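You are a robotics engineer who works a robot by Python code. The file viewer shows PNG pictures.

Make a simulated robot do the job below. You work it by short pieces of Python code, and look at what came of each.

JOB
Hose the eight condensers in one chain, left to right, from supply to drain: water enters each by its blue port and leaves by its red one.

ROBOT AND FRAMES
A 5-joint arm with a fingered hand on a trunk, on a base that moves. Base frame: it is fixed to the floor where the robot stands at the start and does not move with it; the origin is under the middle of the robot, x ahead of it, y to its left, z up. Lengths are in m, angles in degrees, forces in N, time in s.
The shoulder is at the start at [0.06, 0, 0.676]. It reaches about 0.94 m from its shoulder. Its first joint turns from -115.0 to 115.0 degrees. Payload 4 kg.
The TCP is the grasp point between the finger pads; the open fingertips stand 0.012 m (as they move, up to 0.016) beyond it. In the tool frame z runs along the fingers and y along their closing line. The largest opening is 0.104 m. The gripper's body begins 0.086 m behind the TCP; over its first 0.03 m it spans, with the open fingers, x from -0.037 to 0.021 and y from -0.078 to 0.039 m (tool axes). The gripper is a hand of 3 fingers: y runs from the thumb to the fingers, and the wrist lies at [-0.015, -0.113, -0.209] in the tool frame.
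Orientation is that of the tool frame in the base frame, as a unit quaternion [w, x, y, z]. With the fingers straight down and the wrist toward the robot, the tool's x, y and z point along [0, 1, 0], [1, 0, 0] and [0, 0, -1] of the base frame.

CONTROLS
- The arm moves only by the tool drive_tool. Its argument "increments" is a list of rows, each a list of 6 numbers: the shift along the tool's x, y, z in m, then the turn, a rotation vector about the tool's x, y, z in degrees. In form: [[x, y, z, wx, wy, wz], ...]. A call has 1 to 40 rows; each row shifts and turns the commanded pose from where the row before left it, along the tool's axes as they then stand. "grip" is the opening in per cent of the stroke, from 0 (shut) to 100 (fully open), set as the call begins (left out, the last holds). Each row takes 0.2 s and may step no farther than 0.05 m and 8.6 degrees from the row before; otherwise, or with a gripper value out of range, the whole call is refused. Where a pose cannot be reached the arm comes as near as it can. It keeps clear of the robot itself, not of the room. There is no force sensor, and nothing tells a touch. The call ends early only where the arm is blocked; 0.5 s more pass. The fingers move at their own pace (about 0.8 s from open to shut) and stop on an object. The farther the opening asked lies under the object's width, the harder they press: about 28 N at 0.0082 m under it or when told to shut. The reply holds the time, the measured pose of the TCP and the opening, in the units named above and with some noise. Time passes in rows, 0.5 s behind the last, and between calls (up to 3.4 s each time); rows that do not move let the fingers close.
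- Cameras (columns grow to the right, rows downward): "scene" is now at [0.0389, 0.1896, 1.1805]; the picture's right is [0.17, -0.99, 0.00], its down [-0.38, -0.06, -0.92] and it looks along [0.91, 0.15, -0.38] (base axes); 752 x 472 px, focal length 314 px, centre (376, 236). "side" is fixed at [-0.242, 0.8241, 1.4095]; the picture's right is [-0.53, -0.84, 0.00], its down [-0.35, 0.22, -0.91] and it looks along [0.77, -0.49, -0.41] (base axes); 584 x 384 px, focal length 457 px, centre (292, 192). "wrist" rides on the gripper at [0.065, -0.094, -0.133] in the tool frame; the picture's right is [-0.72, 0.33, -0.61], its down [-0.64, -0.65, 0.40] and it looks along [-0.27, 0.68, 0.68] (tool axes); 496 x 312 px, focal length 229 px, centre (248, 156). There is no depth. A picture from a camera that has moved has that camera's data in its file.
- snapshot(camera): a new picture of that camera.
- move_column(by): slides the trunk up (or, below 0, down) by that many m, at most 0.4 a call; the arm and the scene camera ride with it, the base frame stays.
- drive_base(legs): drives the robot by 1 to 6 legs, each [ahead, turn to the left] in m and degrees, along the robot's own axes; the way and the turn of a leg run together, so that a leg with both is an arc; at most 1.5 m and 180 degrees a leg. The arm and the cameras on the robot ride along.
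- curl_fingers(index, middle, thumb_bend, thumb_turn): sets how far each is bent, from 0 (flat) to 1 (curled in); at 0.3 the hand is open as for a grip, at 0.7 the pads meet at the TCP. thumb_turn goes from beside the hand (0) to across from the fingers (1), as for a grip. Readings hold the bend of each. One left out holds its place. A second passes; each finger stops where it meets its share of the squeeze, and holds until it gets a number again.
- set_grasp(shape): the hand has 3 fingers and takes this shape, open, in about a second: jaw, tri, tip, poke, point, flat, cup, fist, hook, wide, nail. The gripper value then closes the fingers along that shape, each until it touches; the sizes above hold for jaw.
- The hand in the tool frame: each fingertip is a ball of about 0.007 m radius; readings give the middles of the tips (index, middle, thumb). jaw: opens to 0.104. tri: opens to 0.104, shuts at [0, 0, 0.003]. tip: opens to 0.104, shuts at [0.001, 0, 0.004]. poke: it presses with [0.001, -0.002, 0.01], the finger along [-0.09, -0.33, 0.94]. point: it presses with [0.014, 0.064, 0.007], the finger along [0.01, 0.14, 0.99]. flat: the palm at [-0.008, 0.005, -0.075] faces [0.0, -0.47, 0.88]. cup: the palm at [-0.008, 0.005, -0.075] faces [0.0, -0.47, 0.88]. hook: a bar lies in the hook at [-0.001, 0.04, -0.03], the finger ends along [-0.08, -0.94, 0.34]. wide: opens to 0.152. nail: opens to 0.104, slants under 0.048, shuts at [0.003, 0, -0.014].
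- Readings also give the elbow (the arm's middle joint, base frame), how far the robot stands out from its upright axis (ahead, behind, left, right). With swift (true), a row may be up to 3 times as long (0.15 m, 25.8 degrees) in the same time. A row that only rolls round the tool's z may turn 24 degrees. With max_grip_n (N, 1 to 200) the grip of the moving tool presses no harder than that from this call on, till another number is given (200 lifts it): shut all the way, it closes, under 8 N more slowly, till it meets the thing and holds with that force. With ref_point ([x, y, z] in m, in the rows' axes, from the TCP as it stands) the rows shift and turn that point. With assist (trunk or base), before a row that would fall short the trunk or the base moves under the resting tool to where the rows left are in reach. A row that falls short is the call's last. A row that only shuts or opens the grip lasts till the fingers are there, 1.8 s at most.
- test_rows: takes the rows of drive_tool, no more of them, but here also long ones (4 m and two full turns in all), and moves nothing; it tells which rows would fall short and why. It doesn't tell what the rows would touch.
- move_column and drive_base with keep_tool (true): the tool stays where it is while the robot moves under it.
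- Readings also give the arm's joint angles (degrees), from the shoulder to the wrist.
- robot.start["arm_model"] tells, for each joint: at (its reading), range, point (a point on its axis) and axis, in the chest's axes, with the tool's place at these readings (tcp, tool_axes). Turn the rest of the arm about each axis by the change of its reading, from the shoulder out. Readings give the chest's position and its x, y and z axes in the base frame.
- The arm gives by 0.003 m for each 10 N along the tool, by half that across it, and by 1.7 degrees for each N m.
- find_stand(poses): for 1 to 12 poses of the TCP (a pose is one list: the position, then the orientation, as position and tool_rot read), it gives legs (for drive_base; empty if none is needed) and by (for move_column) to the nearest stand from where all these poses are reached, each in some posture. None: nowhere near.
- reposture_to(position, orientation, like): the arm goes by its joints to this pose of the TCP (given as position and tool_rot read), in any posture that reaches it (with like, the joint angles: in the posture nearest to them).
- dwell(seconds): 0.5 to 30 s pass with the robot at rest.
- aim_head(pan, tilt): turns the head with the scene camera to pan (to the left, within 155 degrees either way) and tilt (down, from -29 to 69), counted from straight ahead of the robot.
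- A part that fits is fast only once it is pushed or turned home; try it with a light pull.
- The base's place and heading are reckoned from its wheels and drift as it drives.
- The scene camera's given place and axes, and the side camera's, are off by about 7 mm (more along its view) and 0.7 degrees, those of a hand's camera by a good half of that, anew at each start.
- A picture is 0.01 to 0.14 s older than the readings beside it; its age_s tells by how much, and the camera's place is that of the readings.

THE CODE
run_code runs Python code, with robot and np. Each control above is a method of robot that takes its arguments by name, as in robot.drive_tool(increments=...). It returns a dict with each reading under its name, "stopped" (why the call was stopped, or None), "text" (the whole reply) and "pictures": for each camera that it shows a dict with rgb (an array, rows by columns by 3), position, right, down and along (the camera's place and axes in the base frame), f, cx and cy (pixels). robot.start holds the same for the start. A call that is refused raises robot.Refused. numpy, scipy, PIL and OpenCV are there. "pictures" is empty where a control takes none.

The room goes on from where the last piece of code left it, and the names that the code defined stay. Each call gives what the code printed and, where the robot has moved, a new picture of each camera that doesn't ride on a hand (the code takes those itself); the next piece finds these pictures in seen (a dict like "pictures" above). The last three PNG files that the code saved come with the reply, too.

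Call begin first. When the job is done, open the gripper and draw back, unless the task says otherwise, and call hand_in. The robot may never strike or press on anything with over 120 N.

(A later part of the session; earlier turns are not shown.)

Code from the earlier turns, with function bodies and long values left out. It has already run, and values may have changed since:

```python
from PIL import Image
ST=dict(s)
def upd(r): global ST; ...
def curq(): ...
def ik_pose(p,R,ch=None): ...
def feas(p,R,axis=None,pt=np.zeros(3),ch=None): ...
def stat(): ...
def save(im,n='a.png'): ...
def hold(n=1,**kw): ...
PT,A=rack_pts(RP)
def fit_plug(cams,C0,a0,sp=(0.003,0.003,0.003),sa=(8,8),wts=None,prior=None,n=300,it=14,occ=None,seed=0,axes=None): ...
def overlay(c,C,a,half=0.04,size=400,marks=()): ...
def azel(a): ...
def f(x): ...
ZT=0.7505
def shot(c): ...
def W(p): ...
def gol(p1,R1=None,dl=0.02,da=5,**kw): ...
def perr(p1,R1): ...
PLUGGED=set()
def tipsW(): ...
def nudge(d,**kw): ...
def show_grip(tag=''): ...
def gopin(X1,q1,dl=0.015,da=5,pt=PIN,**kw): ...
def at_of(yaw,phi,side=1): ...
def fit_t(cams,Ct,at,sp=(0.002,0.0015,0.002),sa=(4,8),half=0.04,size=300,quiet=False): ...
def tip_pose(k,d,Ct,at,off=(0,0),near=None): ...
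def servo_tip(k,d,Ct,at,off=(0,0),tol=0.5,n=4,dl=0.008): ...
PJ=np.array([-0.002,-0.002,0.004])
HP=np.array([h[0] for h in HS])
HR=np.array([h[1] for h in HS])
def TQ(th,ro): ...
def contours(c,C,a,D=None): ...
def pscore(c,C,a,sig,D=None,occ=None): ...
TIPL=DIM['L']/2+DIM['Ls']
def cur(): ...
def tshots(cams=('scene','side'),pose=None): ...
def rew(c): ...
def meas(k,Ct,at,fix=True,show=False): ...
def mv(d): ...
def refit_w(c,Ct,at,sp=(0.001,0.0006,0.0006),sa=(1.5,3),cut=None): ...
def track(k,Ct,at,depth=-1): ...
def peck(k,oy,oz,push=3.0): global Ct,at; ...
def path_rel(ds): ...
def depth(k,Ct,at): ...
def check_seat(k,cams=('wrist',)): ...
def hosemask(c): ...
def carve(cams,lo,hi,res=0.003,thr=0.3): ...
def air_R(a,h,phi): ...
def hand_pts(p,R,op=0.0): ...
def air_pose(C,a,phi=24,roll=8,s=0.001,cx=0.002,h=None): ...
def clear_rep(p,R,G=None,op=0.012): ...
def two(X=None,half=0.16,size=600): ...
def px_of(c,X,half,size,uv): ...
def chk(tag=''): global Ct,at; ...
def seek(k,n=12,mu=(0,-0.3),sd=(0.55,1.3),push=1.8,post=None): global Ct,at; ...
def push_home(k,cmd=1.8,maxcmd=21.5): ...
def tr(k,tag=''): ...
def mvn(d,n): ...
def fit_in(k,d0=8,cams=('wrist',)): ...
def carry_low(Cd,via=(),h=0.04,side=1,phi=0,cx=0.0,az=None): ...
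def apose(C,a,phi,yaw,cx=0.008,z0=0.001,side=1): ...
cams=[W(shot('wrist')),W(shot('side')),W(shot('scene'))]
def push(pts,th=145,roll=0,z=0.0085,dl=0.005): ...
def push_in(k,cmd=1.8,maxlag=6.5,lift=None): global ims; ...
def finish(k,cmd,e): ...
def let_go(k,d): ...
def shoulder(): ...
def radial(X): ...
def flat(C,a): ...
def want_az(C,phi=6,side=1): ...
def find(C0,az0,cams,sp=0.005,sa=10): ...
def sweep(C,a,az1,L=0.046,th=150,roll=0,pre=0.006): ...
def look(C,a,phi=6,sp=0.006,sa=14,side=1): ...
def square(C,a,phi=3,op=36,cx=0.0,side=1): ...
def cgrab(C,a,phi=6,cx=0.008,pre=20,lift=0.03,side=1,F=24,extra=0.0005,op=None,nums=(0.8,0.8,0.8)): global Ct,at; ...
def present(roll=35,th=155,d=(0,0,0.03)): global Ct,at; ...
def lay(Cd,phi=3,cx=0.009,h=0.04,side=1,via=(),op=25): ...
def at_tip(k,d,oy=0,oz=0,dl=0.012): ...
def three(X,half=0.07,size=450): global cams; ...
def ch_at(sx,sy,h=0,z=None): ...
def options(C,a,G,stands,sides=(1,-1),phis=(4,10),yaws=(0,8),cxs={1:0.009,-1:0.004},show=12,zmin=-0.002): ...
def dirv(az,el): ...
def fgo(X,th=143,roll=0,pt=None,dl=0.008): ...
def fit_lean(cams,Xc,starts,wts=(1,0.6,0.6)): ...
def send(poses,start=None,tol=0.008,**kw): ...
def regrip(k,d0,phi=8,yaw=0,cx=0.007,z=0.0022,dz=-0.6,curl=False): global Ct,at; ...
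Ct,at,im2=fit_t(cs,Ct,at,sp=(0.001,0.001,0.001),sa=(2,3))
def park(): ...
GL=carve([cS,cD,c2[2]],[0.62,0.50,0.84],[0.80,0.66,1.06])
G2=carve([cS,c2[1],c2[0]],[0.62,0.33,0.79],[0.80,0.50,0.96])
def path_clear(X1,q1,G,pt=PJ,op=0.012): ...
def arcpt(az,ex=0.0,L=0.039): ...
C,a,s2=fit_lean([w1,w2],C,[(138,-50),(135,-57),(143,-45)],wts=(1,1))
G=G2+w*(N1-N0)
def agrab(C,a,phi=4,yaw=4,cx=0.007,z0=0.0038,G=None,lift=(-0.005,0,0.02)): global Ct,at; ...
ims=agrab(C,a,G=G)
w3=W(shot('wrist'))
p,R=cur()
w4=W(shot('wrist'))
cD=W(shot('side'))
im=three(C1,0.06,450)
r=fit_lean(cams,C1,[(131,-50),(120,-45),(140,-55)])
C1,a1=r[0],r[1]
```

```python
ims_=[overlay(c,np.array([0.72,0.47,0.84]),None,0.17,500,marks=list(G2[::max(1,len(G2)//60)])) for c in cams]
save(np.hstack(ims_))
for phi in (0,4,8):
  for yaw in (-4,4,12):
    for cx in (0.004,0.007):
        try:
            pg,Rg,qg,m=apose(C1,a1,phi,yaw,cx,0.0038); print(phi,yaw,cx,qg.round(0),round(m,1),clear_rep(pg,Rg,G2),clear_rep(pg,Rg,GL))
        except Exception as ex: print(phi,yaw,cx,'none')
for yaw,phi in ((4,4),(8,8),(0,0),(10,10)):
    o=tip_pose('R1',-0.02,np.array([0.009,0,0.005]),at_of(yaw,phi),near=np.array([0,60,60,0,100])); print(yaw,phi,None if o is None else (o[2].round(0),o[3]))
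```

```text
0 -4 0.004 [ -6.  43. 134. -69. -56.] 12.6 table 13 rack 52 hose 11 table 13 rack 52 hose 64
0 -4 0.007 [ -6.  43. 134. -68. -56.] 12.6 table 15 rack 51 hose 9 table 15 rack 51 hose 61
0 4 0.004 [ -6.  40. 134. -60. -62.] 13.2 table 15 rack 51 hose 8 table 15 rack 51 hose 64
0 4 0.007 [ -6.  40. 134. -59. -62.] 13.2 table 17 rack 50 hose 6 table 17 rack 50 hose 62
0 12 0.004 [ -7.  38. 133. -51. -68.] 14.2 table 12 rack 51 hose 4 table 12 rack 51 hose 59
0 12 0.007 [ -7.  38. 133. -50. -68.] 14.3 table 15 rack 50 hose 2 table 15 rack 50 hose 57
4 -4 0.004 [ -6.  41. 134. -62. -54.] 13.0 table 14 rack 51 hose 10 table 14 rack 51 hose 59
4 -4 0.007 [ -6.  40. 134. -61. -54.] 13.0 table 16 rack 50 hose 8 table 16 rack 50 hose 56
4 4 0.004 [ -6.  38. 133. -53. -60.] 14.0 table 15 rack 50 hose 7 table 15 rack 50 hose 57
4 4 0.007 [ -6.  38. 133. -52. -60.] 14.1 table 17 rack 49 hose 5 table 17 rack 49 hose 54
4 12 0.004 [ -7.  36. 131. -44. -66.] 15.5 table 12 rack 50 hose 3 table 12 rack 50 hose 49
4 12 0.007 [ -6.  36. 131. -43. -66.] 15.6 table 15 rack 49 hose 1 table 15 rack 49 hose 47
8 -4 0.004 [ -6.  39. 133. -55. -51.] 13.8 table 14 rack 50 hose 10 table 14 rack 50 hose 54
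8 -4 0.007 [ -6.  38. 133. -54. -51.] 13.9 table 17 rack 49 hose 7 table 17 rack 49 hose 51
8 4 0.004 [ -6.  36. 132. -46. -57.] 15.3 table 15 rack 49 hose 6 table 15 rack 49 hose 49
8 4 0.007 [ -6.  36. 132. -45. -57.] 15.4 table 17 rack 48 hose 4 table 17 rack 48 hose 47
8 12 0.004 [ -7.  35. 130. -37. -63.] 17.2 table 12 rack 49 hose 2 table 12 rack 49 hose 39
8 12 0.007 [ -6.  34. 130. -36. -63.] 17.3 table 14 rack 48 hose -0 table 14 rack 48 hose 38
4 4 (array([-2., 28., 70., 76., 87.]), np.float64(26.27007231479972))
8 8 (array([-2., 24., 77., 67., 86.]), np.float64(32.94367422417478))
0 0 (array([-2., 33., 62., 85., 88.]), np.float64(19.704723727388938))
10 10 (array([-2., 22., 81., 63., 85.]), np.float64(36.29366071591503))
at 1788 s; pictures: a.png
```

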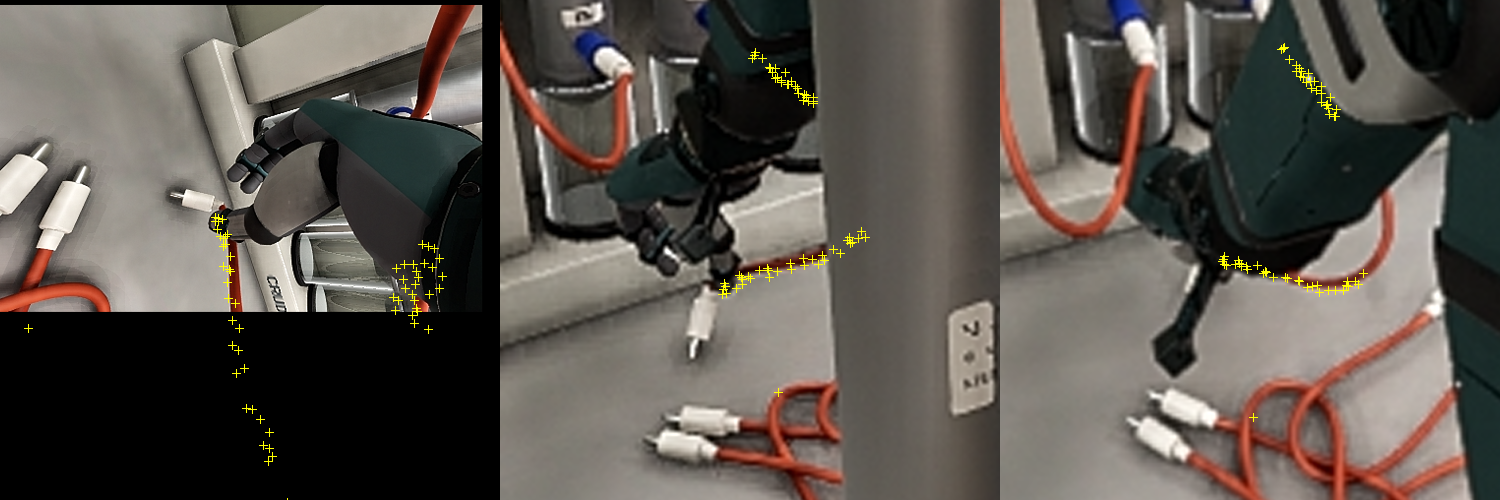

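```python
def refit_air(C,a,use=('wrist','side'),lean=True,sp=0.002,sa=6):
    cs=[W(shot(n)) for n in use]; wts=[1]+[0.5]*(len(cs)-1)
    pr=(lambda C,a: 0.5*(((C+a*TIPL)[:,2]-ZT-0.0032*np.sqrt(1-a[:,2]**2))/0.001)**2) if lean else None
    R_=[fit_plug(cs,C,a,sp=(sp*k,)*3,sa=(sa*k,sa*k),wts=wts,prior=pr,seed=i) for i,k in enumerate((0.6,1,1.6))]
    C1,a1,s=max(R_,key=lambda r:np.dot(r[2],wts)); print('refit d',((C1-C)*1000).round(1),azel(a1),s)
    return C1,a1,s,np.hstack([overlay(c,C1,a1,0.04,300,marks=tipsW()) for c in cs])
def aapproach(C,a,phi=3,yaw=2,cx=0.005,z0=0.0038,op=28,use=('wrist','side'),lean=True,backs=(0.03,0.014,0)):
    ims=[]; hold(1,grip=op)
    for i,b in enumerate(backs):
        pg,Rg,qg,m=apose(C,a,phi,yaw,cx,z0); pp,Rp=feas(pg-Rg[:,2]*b,Rg)
        if i==0: gopin(pp+Rp@PJ,ik_pose(pp,Rp)[0],pt=PJ,dl=0.01,da=6)
        else: gol(pp,Rp,dl=0.007)
        hold(1); C,a,s,im=refit_air(C,a,use,lean); ims.append(im)
    p,R=cur(); Cc=R.T@(C-p); ac=R.T@a; print('in tool',(Cc*1000).round(1),np.degrees([np.arcsin(ac[1]),np.arctan2(ac[2],ac[0])]).round(1),curq().round(0))
    return C,a,ims
C1,a1,ims=aapproach(C1,a1,phi=3,yaw=0,cx=0.005); save(np.vstack(ims))
```

```text
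refit d [-2.2 -1.2  2.1] [112.2 -56.8] [46.2, 21.0]
refit d [ 2.5 -2.2 -1.4] [102.1 -56. ] [39.8, 7.3]
refit d [-1.5 -0.1  3.1] [ 62.1 -57.3] [32.2, 2.5]
in tool [3.9 3.4 1.5] [10.9 24. ] [ -5.  50. 135. -84. -54.]
at 1794 s; pictures: scene, side, a.png
```

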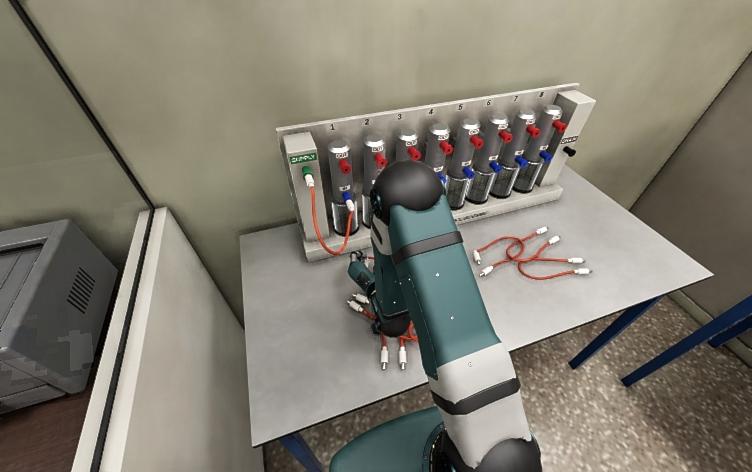

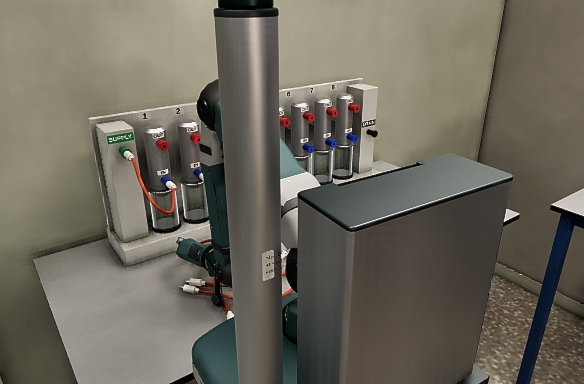

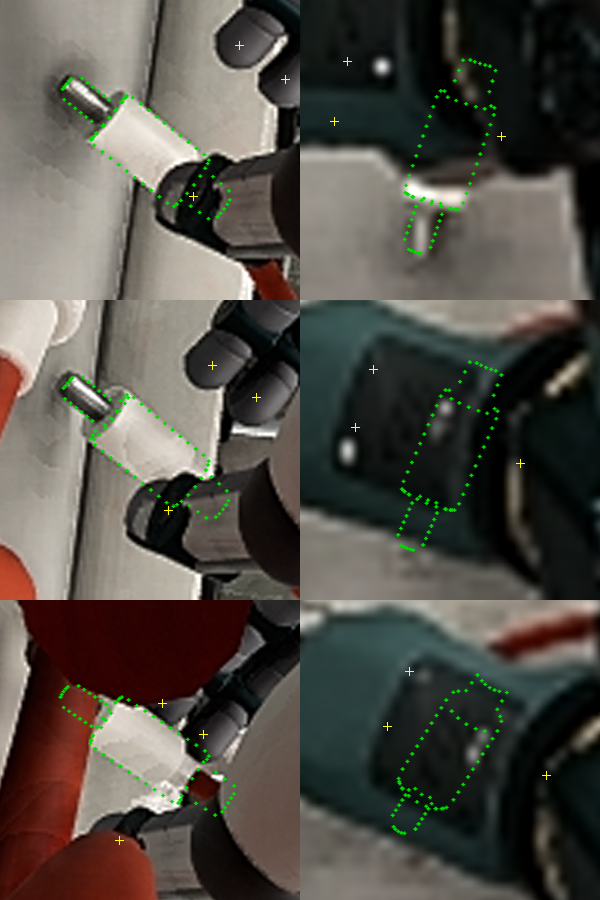

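```python
p,R=cur(); print(p+R@np.array([0.065,-0.094,-0.133]))
pp,Rp=feas(p-R[:,2]*0.02+[0,0,0.012],R); gol(pp,Rp,dl=0.007)
gopin(np.array([0.728,0.497,0.80]),TQ(115,-45),pt=PJ,dl=0.008,da=6)
gopin(np.array([0.74,0.50,0.82]),TQ(135,-30),pt=PJ,dl=0.008,da=6); hold(1)
C0_=np.array([0.7591,0.4963,0.7733])
im=three(C0_,0.06,450)
r=fit_lean(cams,C0_,[(131,-50),(120,-45),(140,-55)])
C1,a1=r[0],r[1]
save(np.vstack([im,np.hstack([overlay(c,C1,a1,0.06,450) for c in cams])]))
Image.fromarray(cams[0]['rgb']).resize((992,624)).save('w.png')
```

```text
[0.5837 0.5185 0.7599]
[0.7591 0.4969 0.7736] [130.7 -50.8] [55.8, 49.0, 10.8]
[0.759  0.4969 0.7736] [130.9 -50.4] [55.6, 49.0, 10.8]
[0.759  0.4969 0.7736] [130.7 -50.7] [55.6, 49.0, 10.8]
at 1798 s; pictures: scene, side, a.png, w.png
```

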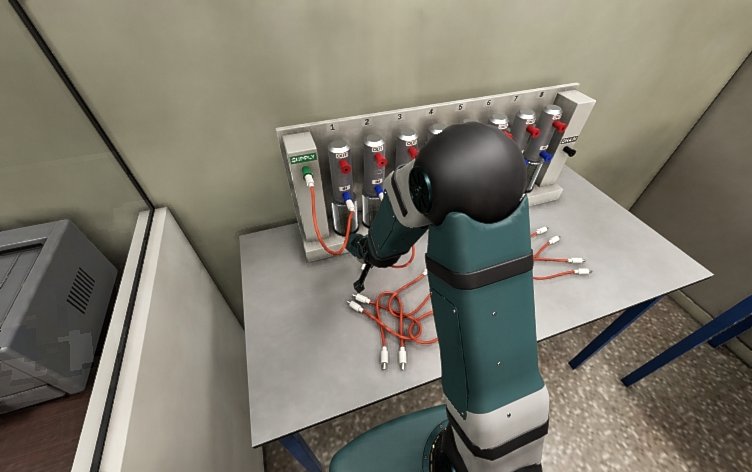

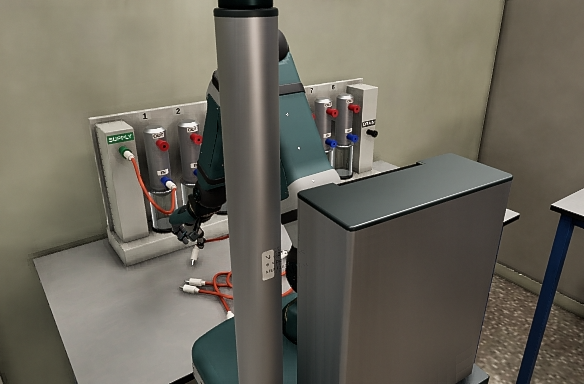

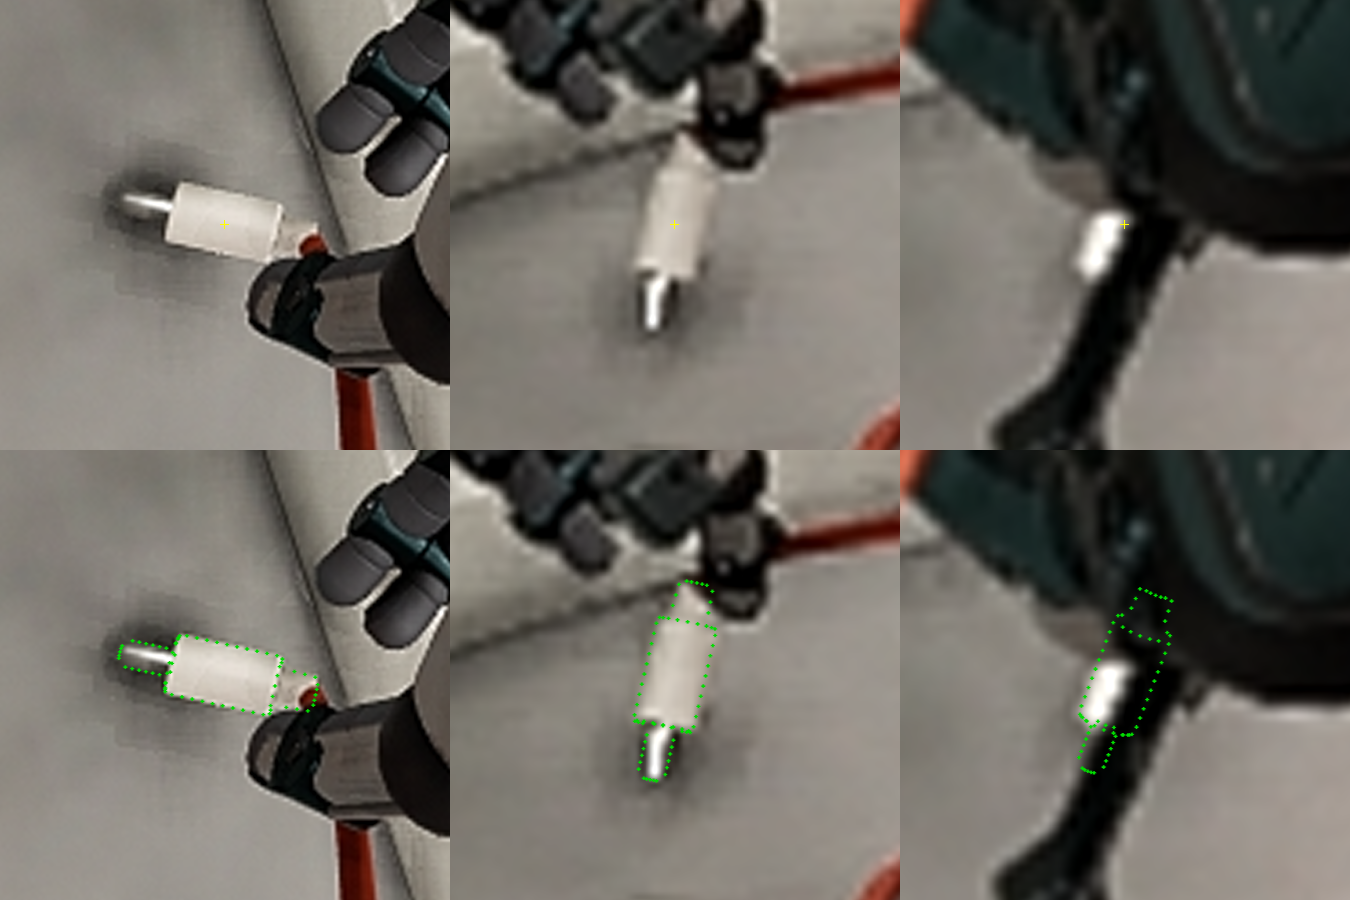

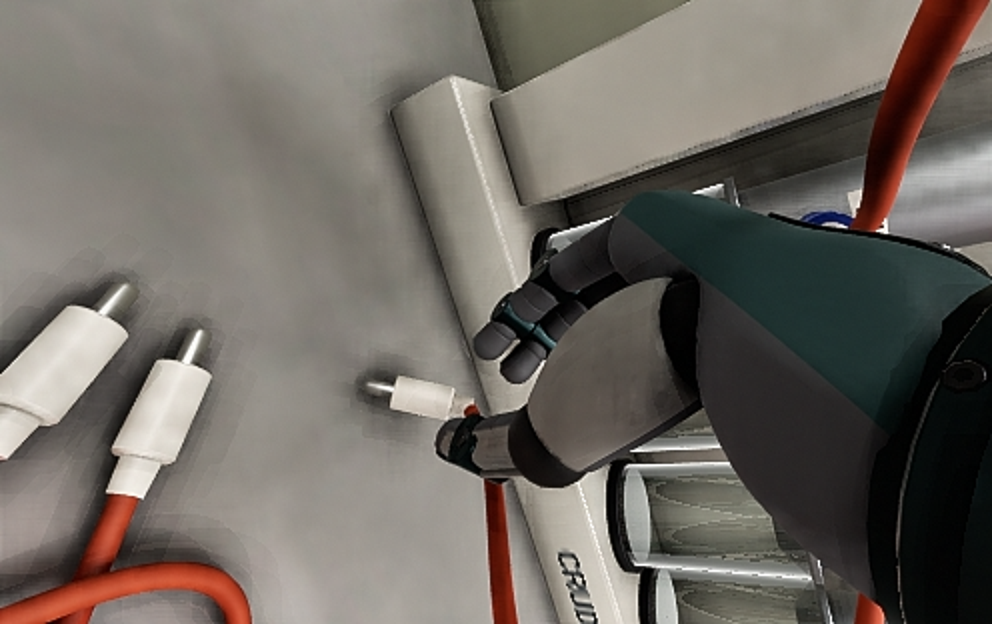

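```python
CAMT=np.array([0.065,-0.094,-0.133])
def occ_w(c,C,a,pad=0.001):
    p,R=cur(); T=np.array(ST['fingertips']); H=HP.copy(); H[:18]+=T[0]-HP[0]; H[18:36]+=T[1]-HP[18]; H[36:48]+=T[2]-HP[36]; H=p+H@R.T
    P=contours(c,C[None],a[None])[0][0]; d=P-c['position']; L=np.linalg.norm(d,axis=1); d/=L[:,None]
    v=H-c['position']; ok=np.linalg.norm(v,axis=1)>HR+0.012
    t=d@v.T; dist=np.sqrt(np.maximum((v**2).sum(1)[None]-t**2,0))
    return 1.0-((dist<HR[None]+pad)&(t<L[:,None])&(t>0)&ok[None]).any(1)
print(HP[[0,18,36]])
def check_air(C,a,sp=0.001,sa=3):
    c=W(shot('wrist')); oc=occ_w(c,C,a); s0=float(pscore(c,C[None],a[None],0.5,occ=oc)[0])
    C1,a1,s=fit_plug([c],C,a,sp=(sp,)*3,sa=(sa,sa),occ=[oc]); s1=float(pscore(c,C1[None],a1[None],0.5,occ=oc)[0])
    print('check d',((C1-C)*1000).round(1),azel(a1),'score %.0f -> %.0f of %d'%(s0,s1,oc.sum()))
    return C1,a1,np.hstack([overlay(c,C,a,0.04,350),overlay(c,C1,a1,0.04,350)])
def aapproach(C,a,phi=3,yaw=2,cx=0.005,z0=0.0038,op=28,backs=(0.03,0.014,0)):
    ims=[]; hold(1,grip=op)
    pg,Rg,qg,m=apose(C,a,phi,yaw,cx,z0); assert (pg+Rg@CAMT)[2]>ZT+0.03,'camera low'
    for i,b in enumerate(backs):
        pp,Rp=feas(pg-Rg[:,2]*b,Rg)
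        if i==0: gopin(pp+Rp@PJ,ik_pose(pp,Rp)[0],pt=PJ,dl=0.01,da=6)
        else: gol(pp,Rp,dl=0.007)
        hold(1); C_,a_,im=check_air(C,a); ims.append(im)
    p,R=cur(); Cc=R.T@(C_-p); ac=R.T@a_; print('in tool',(Cc*1000).round(1),np.degrees([np.arcsin(ac[1]),np.arctan2(ac[2],ac[0])]).round(1),curq().round(0),'perr',perr(pg,Rg)[0].round(1))
    return C_,a_,ims
C2,a2,ims=aapproach(C1,a1,phi=4,yaw=2,cx=0.005); save(np.vstack(ims))
```

```text
[[ 0.007  0.009  0.004]
 [-0.011  0.01   0.004]
 [-0.001 -0.013  0.003]]
check d [ 0.6 -1.   1.3] [124.3 -55. ] score 24 -> 39 of 50
check d [ 0.4 -2.5  1.2] [123.9 -54.3] score 7 -> 30 of 49
check d [ 0.3 -2.4  1.4] [119.8 -54.5] score 8 -> 34 of 49
in tool [ 3.1 -1.5  4.2] [7.5 8.9] [ -6.  37. 132. -49. -58.] perr [ 0.2 -0.6  0.1]
at 1803 s; pictures: scene, side, a.png
```

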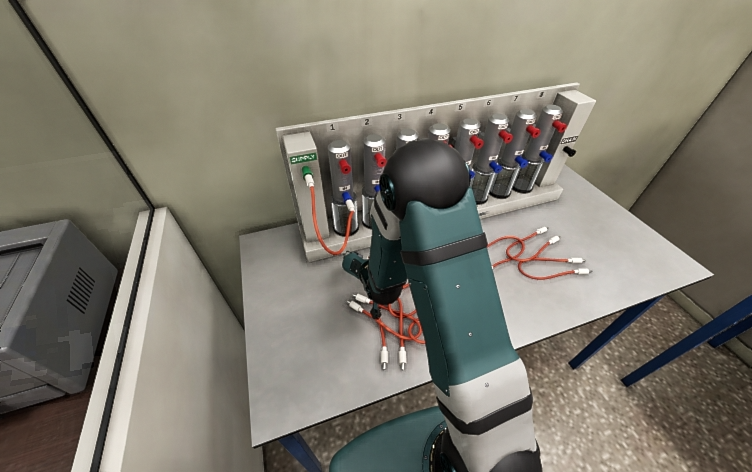

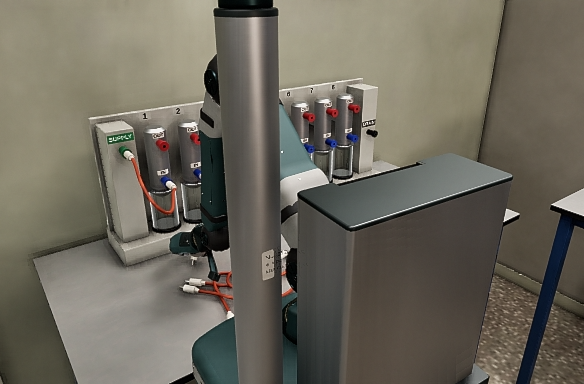

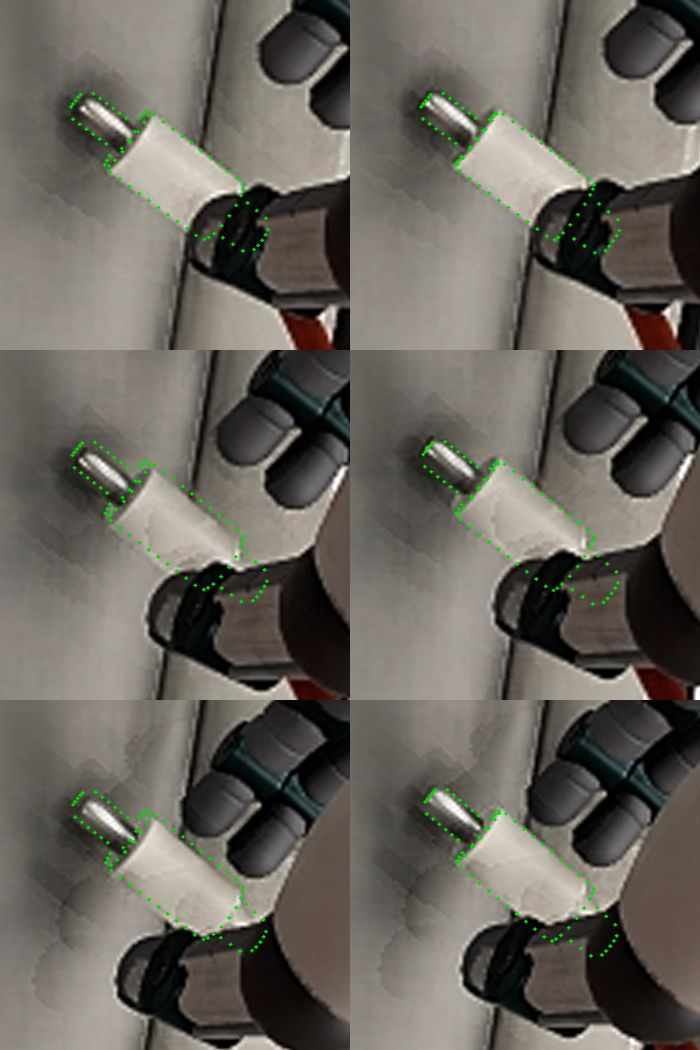

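```python
def aclose(cx,phi,yaw,z0=0.0038,lift=(-0.005,0,0.02),F=24):
    global Ct,at
    hold(1,max_grip_n=F)
    upd(robot.curl_fingers(index=0.78,middle=0.78,thumb_bend=0.78)); show_grip('curl')
    T=np.array(ST['fingertips']); Ct=np.array([cx+0.002,(T[0,1]+T[2,1])/2,z0+0.001]); at=at_of(yaw,phi); ims=[chk('shut')]
    if ST['finger_gap']>0.003 and lift is not None: gol(cur()[0]+np.array(lift),dl=0.007); hold(1); show_grip('up'); ims.append(chk('up'))
    return ims
p,R=cur(); nudge(R@np.array([-0.0025,-0.0005,0.0])); hold(1,grip=24)
C2,a2,im=check_air(C2,a2); p,R=cur(); print((R.T@(C2-p)*1000).round(1))
ims=aclose(0.0055,6,5); save(np.hstack(ims)); save(im,'b.png')
```

```text
check d [0.3 2.6 0.2] [122.2 -59.3] score 15 -> 28 of 44
[5.6 0.6 2.6]
curl gap 0.0099 [[7.2, 11.4, 1.8], [-9.8, 8.4, -0.5], [2.9, -13.0, 4.1]] [0.7, 0.71, 0.67, 1.0]
shut C [ 6.6 -0.5  4.9] yaw,phi [ 4.9 10.2] tip [34.1  1.9  9.9] 30.8 gap 0.0099 [0.7, 0.71, 0.67, 1.0]
up gap 0.0097 [[7.9, 10.5, 1.2], [-8.7, 7.8, 0.1], [4.1, -14.1, 4.3]] [0.7, 0.71, 0.67, 1.0]
up C [ 7.1 -0.1  5.3] yaw,phi [ 5.7 12.9] tip [34.3  2.7 11.5] 31.6 gap 0.0097 [0.7, 0.71, 0.67, 1.0]
at 1808 s; pictures: scene, side, a.png, b.png
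```

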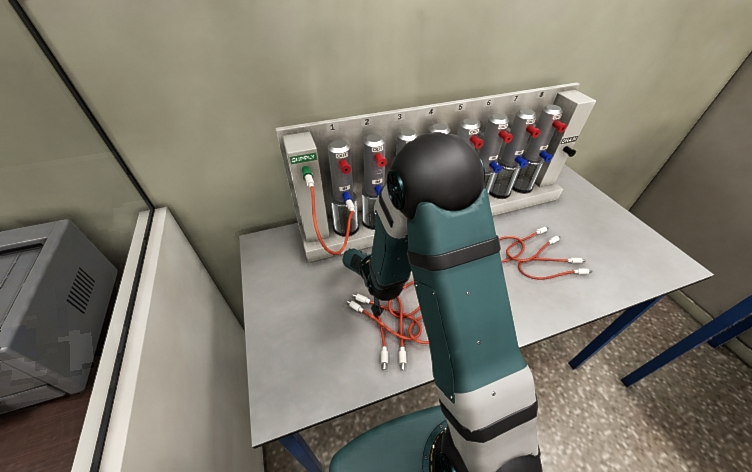

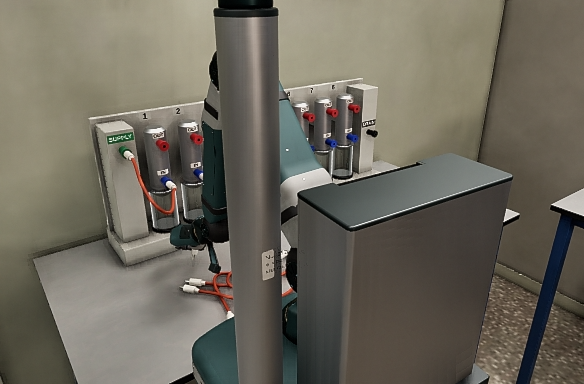

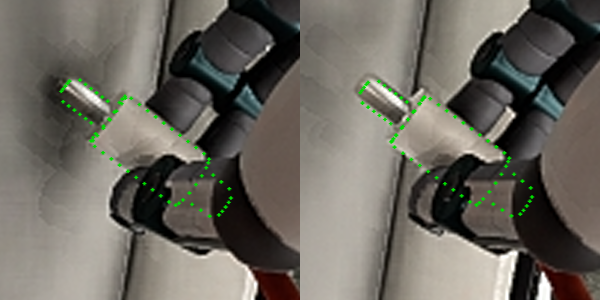

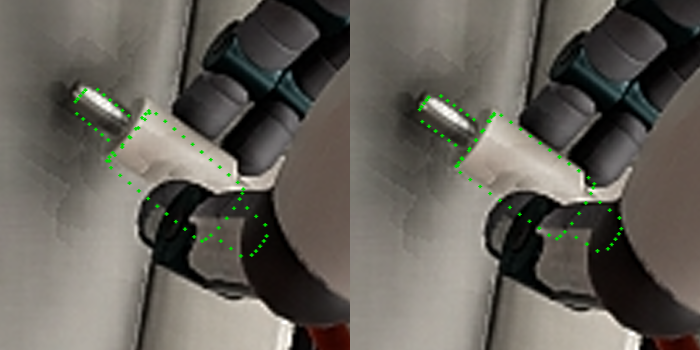

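```python
gopin(np.array([0.70,0.50,0.82]),TQ(120,-45),pt=PJ,dl=0.01,da=5); show_grip()
gopin(np.array([0.62,0.505,0.85]),TQ(145,-10),pt=PJ,dl=0.01,da=5); show_grip()
cs=tshots(); best=None
for yw,ph in ((5,10),(-8,0),(-5,-10),(10,-5)):
    r=fit_t(cs,np.array([0.007,-0.001,0.004]),at_of(yw,ph),sp=(0.003,0.002,0.002),sa=(6,8))
save(np.hstack(r[2])); Image.fromarray(cs[0]['rgb']).resize((992,624)).save('w.png')
```

```text
gap 0.0097 [[7.9, 10.5, 1.2], [-8.7, 7.8, 0.1], [4.1, -14.1, 4.3]] [0.7, 0.71, 0.67, 1.0]
 gap 0.0099 [[7.9, 10.5, 1.2], [-8.7, 7.8, 0.1], [4.1, -14.1, 4.3]] [0.7, 0.71, 0.67, 1.0]
in hand C [ 9.6 -3.4  0.8] yaw,phi [ 4.9 12. ] tip [36.9 -1.   6.6] [26.9, 2.9, 10.1]
in hand C [ 9.7 -1.2  3.9] yaw,phi [-1.   1.5] tip [37.7 -1.7  4.7] [40.3, 3.7, 13.4]
in hand C [ 9.9 -1.7  3.6] yaw,phi [1.4 3.8] tip [37.9 -1.   5.5] [40.1, 4.5, 12.9]
in hand C [ 9.7 -1.4  3.9] yaw,phi [-0.6  1.7] tip [37.8 -1.7  4.8] [39.1, 4.1, 13.2]
at 1812 s; pictures: scene, side, a.png, w.png
```

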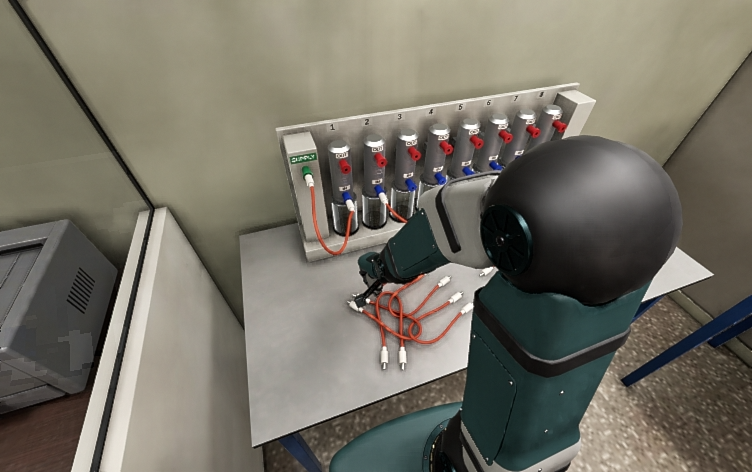

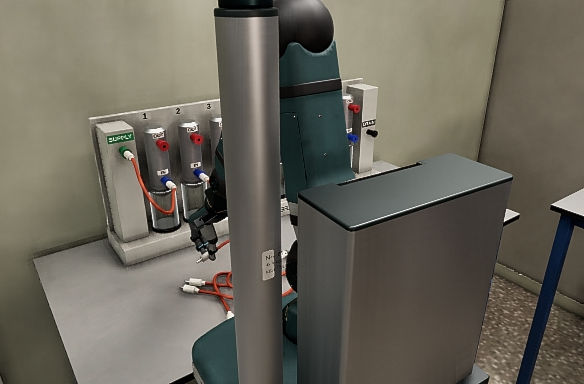

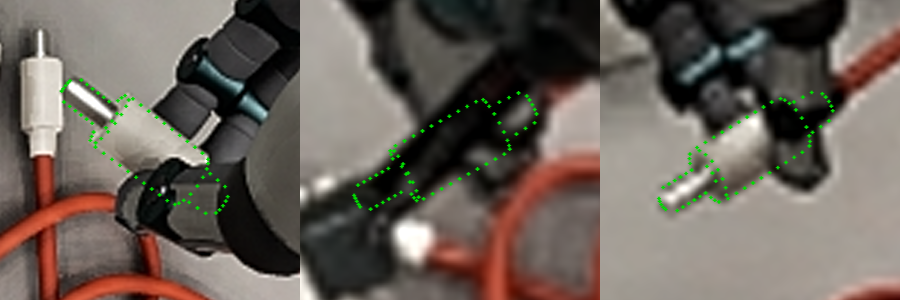

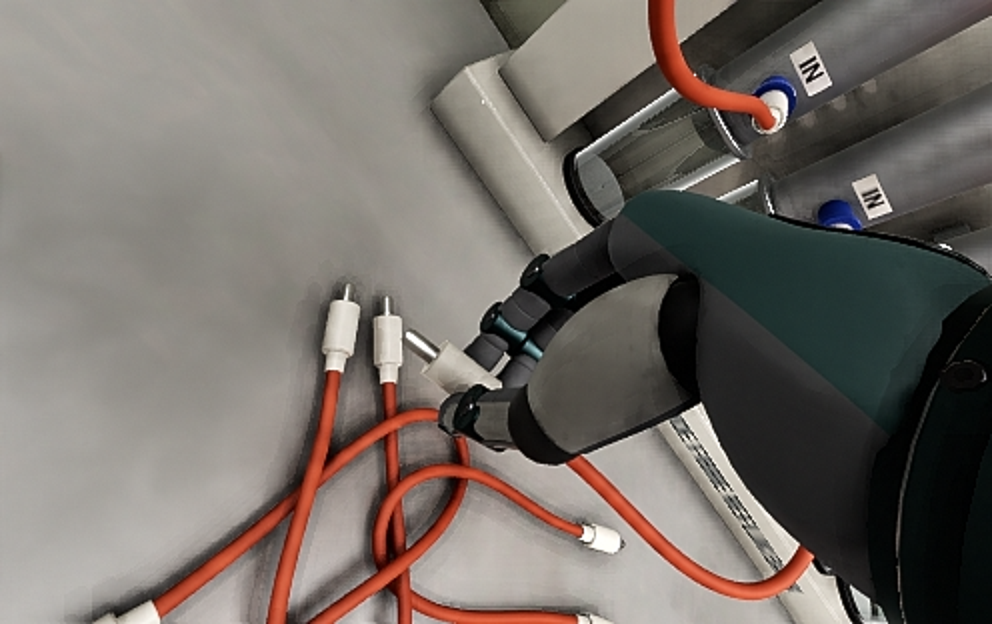

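```python
Ct,at=np.array([0.0098,-0.0015,0.0038]),at_of(0.5,2.5)
for z in np.arange(0.86,1.07,0.02):
    g=GL[np.abs(GL[:,2]-z)<0.01]
    if len(g): print(round(z,2),g.min(0).round(3),g.max(0).round(3))
print(PT['R1'],PT['B2'])
o=tip_pose('R1',0.05,Ct,at,near=np.array([0,30,70,70,90])); print(o[0],o[2].round(0))
o=tip_pose('R1',-0.02,Ct,at,near=np.array([0,30,70,70,90])); print(o[0],o[2].round(0),o[0]+o[1]@CAMT)
```

```text
0.92 [0.719 0.527 0.912] [0.8   0.557 0.927]
0.94 [0.674 0.515 0.933] [0.8   0.578 0.948]
0.96 [0.65  0.518 0.951] [0.797 0.599 0.969]
0.98 [0.638 0.53  0.972] [0.752 0.608 0.987]
1.0 [0.62  0.572 0.99 ] [0.701 0.617 1.008]
1.02 [0.62  0.572 1.011] [0.773 0.617 1.029]
1.04 [0.68  0.605 1.032] [0.8   0.617 1.047]
1.06 [0.761 0.605 1.05 ] [0.791 0.608 1.053]
[0.8369 0.519  1.0508] [0.8425 0.4272 0.9508]
[0.7493 0.5105 1.0526] [-1. 17. 86. 74. 88.]
[0.8192 0.5147 1.0526] [-2. 30. 67. 81. 89.] [0.8777 0.5123 1.2178]
at 1812 s; pictures: none, as the robot has not moved
```

```python
X=np.array([0.60,0.485,0.96]); print(path_clear(X,TQ(160,25),GL,op=0))
gopin(X,TQ(160,25),pt=PJ,dl=0.01,da=5); im1=chk('mid')
X=np.array([0.64,0.49,1.06]); print(path_clear(X,TQ(168,55),GL,op=0))
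gopin(X,TQ(168,55),pt=PJ,dl=0.01,da=5)
cs=tshots(); Ct,at,im2=fit_t(cs,Ct,at,sp=(0.002,0.0015,0.0015),sa=(4,6)); show_grip()
save(np.vstack([np.hstack([im1]+im2),two(np.array([0.72,0.5,1.0]),0.2,600)]))
```

```text
(4.5, 38)
mid C [10.1 -1.2  4.1] yaw,phi [2.4 3. ] tip [38.1 -0.   5.5] 38.1 gap 0.0099 [0.7, 0.71, 0.67, 1.0]
(11.2, 70)
in hand C [10.2 -2.   2.8] yaw,phi [1.9 2.2] tip [38.3 -1.1  3.9] [50.3, 43.5, 35.6]
 gap 0.0099 [[6.5, 11.1, 2.0], [-9.3, 7.6, -1.0], [4.1, -14.1, 4.3]] [0.7, 0.72, 0.67, 1.0]
at 1818 s; pictures: scene, side, a.png
```

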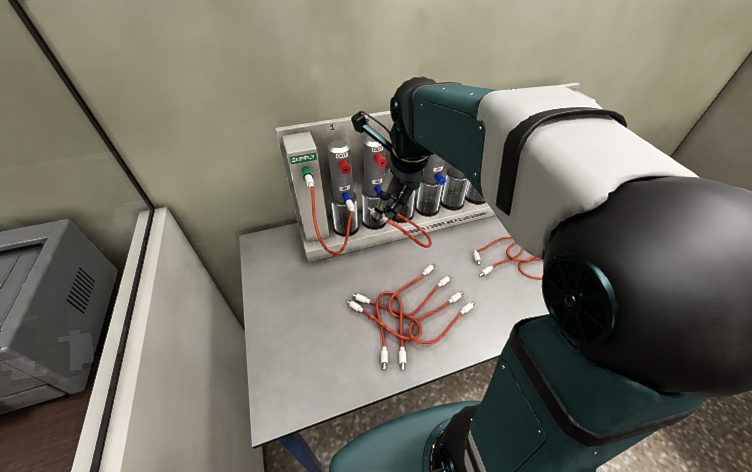

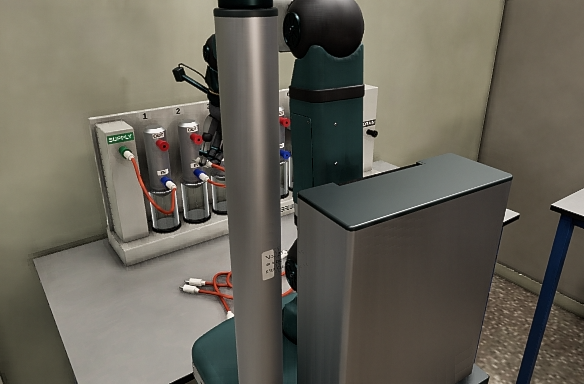

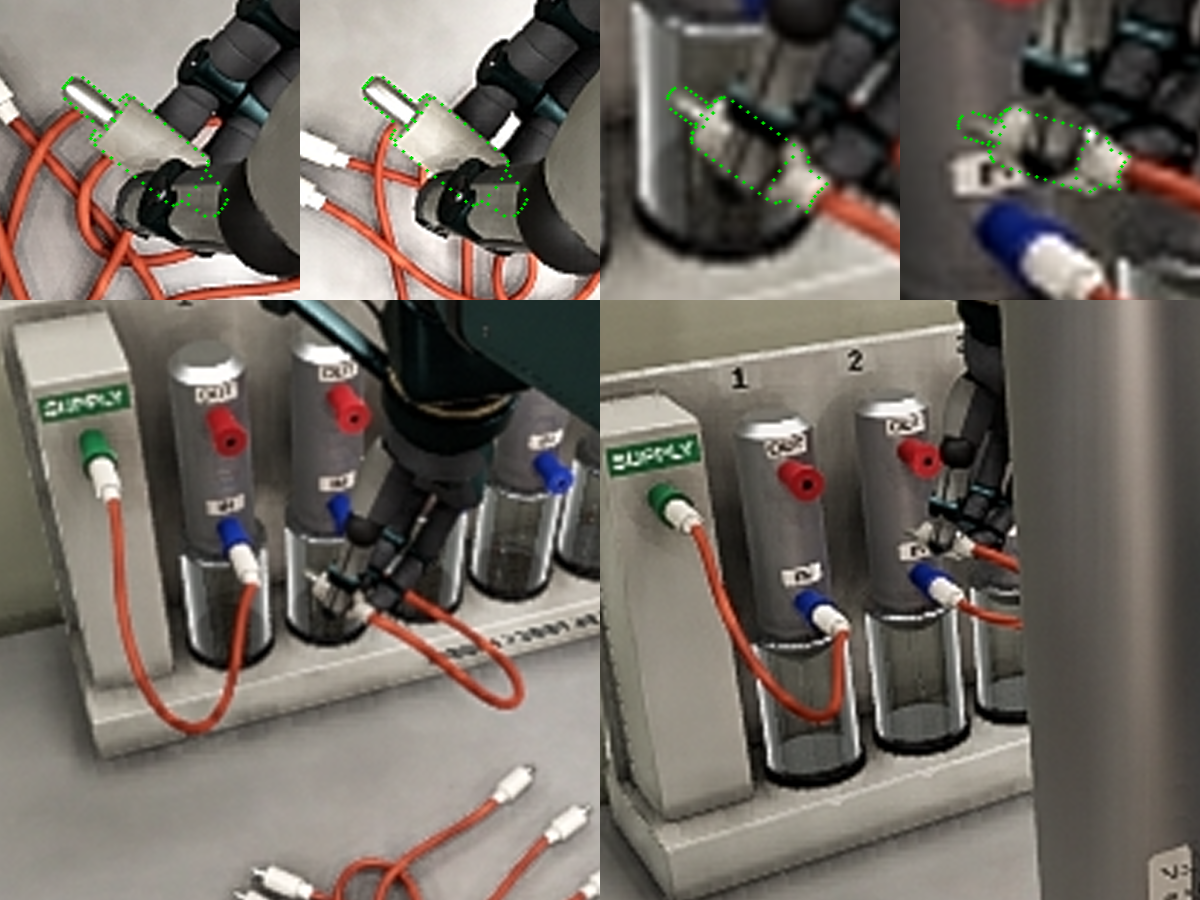

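```python
k='R1'
at_tip(k,0.05); im0=chk('50'); at_tip(k,0.02); print(servo_tip(k,0.007,Ct,at,n=0)[0].round(1))
ok,ims,post=seek(k,10,mu=(0,-1.2)); print(ok)
save(np.vstack([np.hstack((ims+[im0]*4)[:4]),two(PT[k],0.08,600)]))
```

```text
50 C [10.2 -1.9  2.7] yaw,phi [1.2 2.1] tip [38.2 -1.3  3.7] 46.7 gap 0.0099 [0.7, 0.72, 0.67, 1.0]
[-7.8  0.6 -0.2]
peck (np.float64(0.0), np.float64(-1.2)) from [-3.  -0.  -0.8] rigid [ 1.7 -0.1 -0.7] seen [ 1.7  0.1 -0.4] [0.2 0.3] 43.8 0.0099
True
at 1825 s; pictures: scene, side, a.png
```

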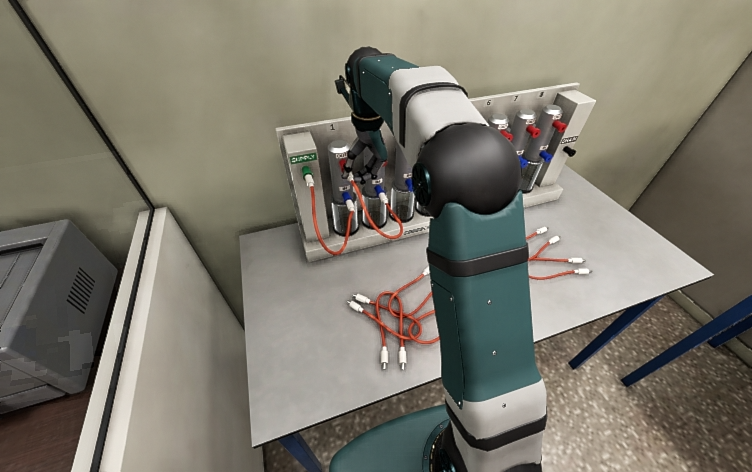

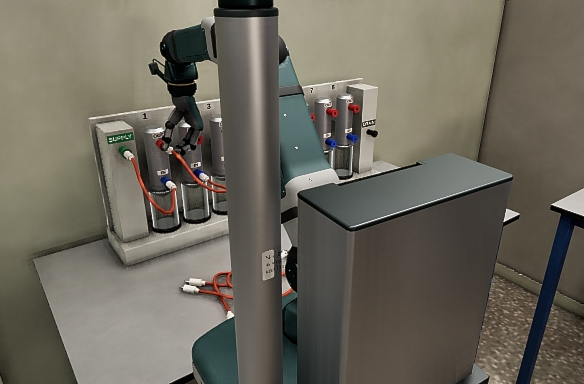

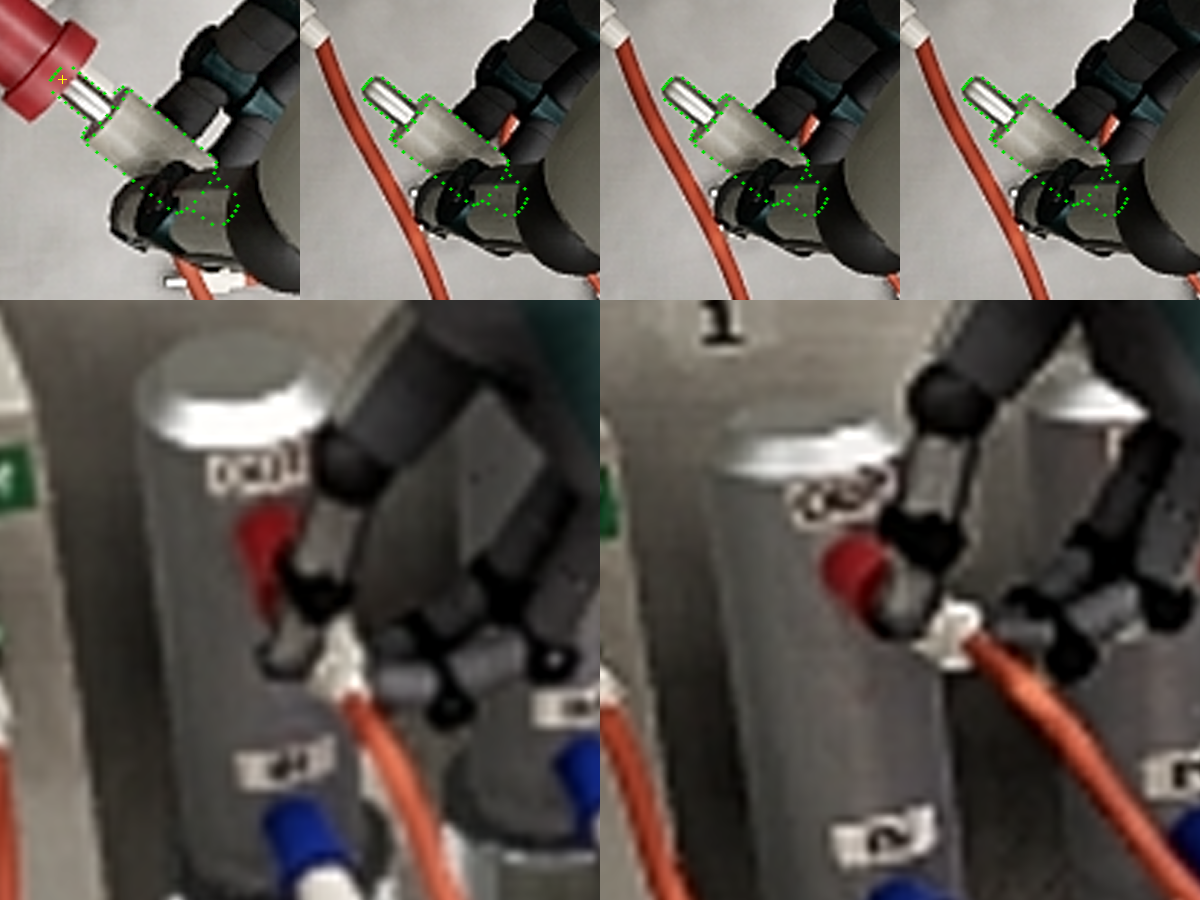

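```python
cmd,e,e2=push_in(k); print(cmd,e)
save(np.hstack(ims[-4:]))
```

```text
start rigid [ 1.7 -0.1 -0.7] seen [ 1.8  0.1 -0.3] [0.1 0.6] 44.1 0.0099
cmd 4.3 rigid [ 3.2 -0.4 -0.1] seen [3.1 0.2 0.2] [0.9 0.4] 42.6 0.0099
cmd 6.8 rigid [ 4.6 -0.2  0.2] seen [4.4 0.4 0.6] [0.8 0.3] 39.7 0.0099
cmd 9.3 rigid [ 7.7  0.  -0.4] seen [ 7.3 -0.5  0.2] [-1.3  0.7] 31.4 0.0099
cmd 11.3 rigid [ 8.5 -0.  -0.7] seen [ 7.9 -0.4 -0.1] [-0.8  0.4] 31.6 0.0099
cmd 13.3 rigid [ 9.3 -0.3 -0.6] seen [ 8.6 -0.5  0.1] [-0.5  0.4] 31.8 0.0099
cmd 15.3 rigid [11.4 -0.1 -0.9] seen [12.2 -0.3 -1. ] [-0.3 -0.3] 25.7 0.0099
cmd 17.3 rigid [13.7 -0.1 -0.8] seen [12.4 -0.3 -0.5] [-0.6 -0.6] 25.6 0.0097
cmd 19.3 rigid [13.8 -0.1 -0.9] seen [14.3  0.2 -1.1] [ 0.5 -0.8] 20.0 0.0097
19.3 [13.813  -0.1056 -0.8992]
at 1830 s; pictures: scene, side, a.png
```

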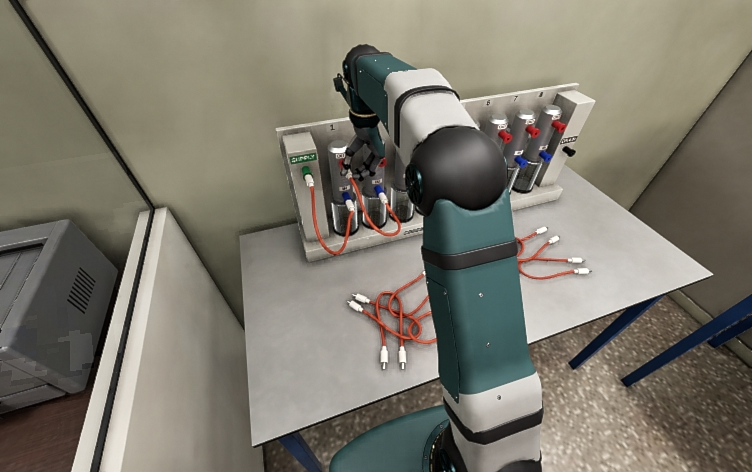

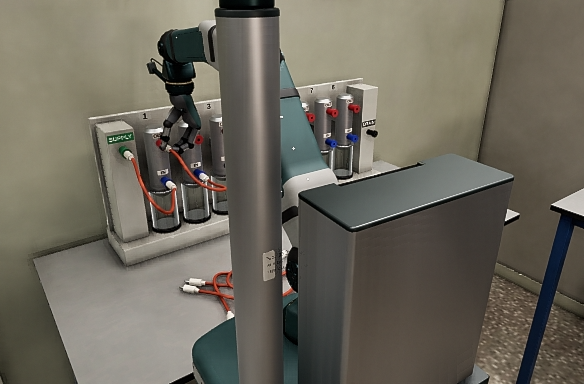

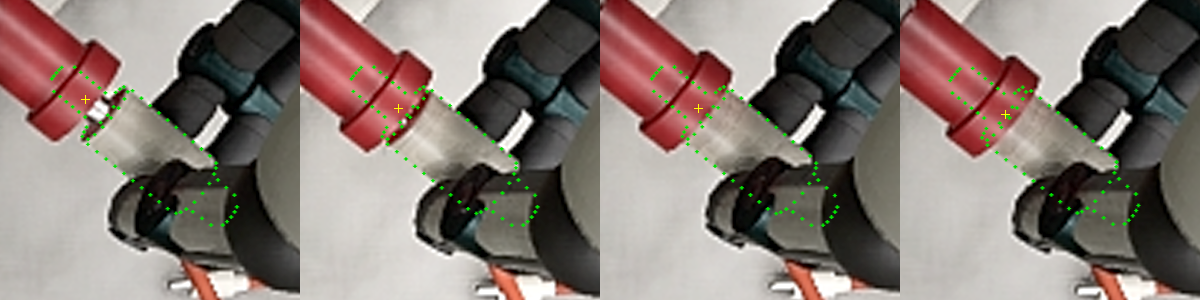

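```python
dep,im=finish(k,cmd,e); print(dep); save(im)
```

```text
relaxed rigid [13.4 -0.  -0.7] seen [14.4 -0.3 -0.8] [-0.5  0. ] 21.7 0.0097
pull rigid [13.1  0.1 -0.7] seen [13.8  0.3 -0.9] [ 0.3 -0.2] 20.1 0.0097
R1 tip [14.5  0.4 -0.3] ang [ 0.7 -0.8] [27.3]
14.539300075494628
at 1836 s; pictures: scene, side, a.png
```

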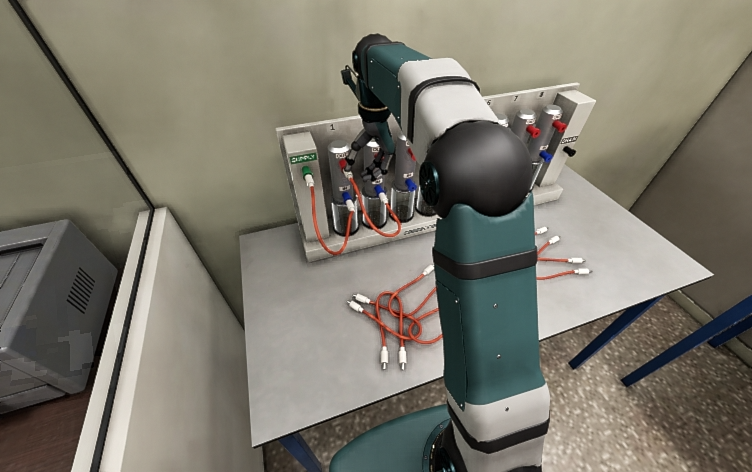

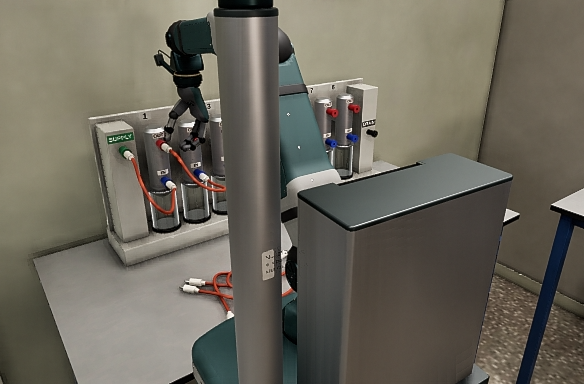

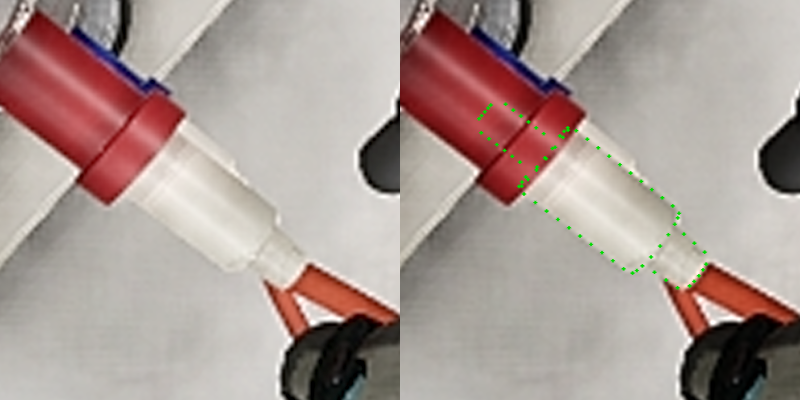

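```python
PLUGGED.add('R1')
mvn([-15,-5,40],4)
gopin(np.array([0.62,0.47,1.14]),TQ(170,40),pt=PJ,dl=0.025,da=7)
gopin(np.array([0.56,0.40,0.98]),TQ(165,0),pt=PJ,dl=0.025,da=7); hold(1)
cw=W(shot('wrist'))
Image.fromarray(cw['rgb']).resize((992,624)).save('w.png')
```

```text
at 1842 s; pictures: scene, side, w.png
```

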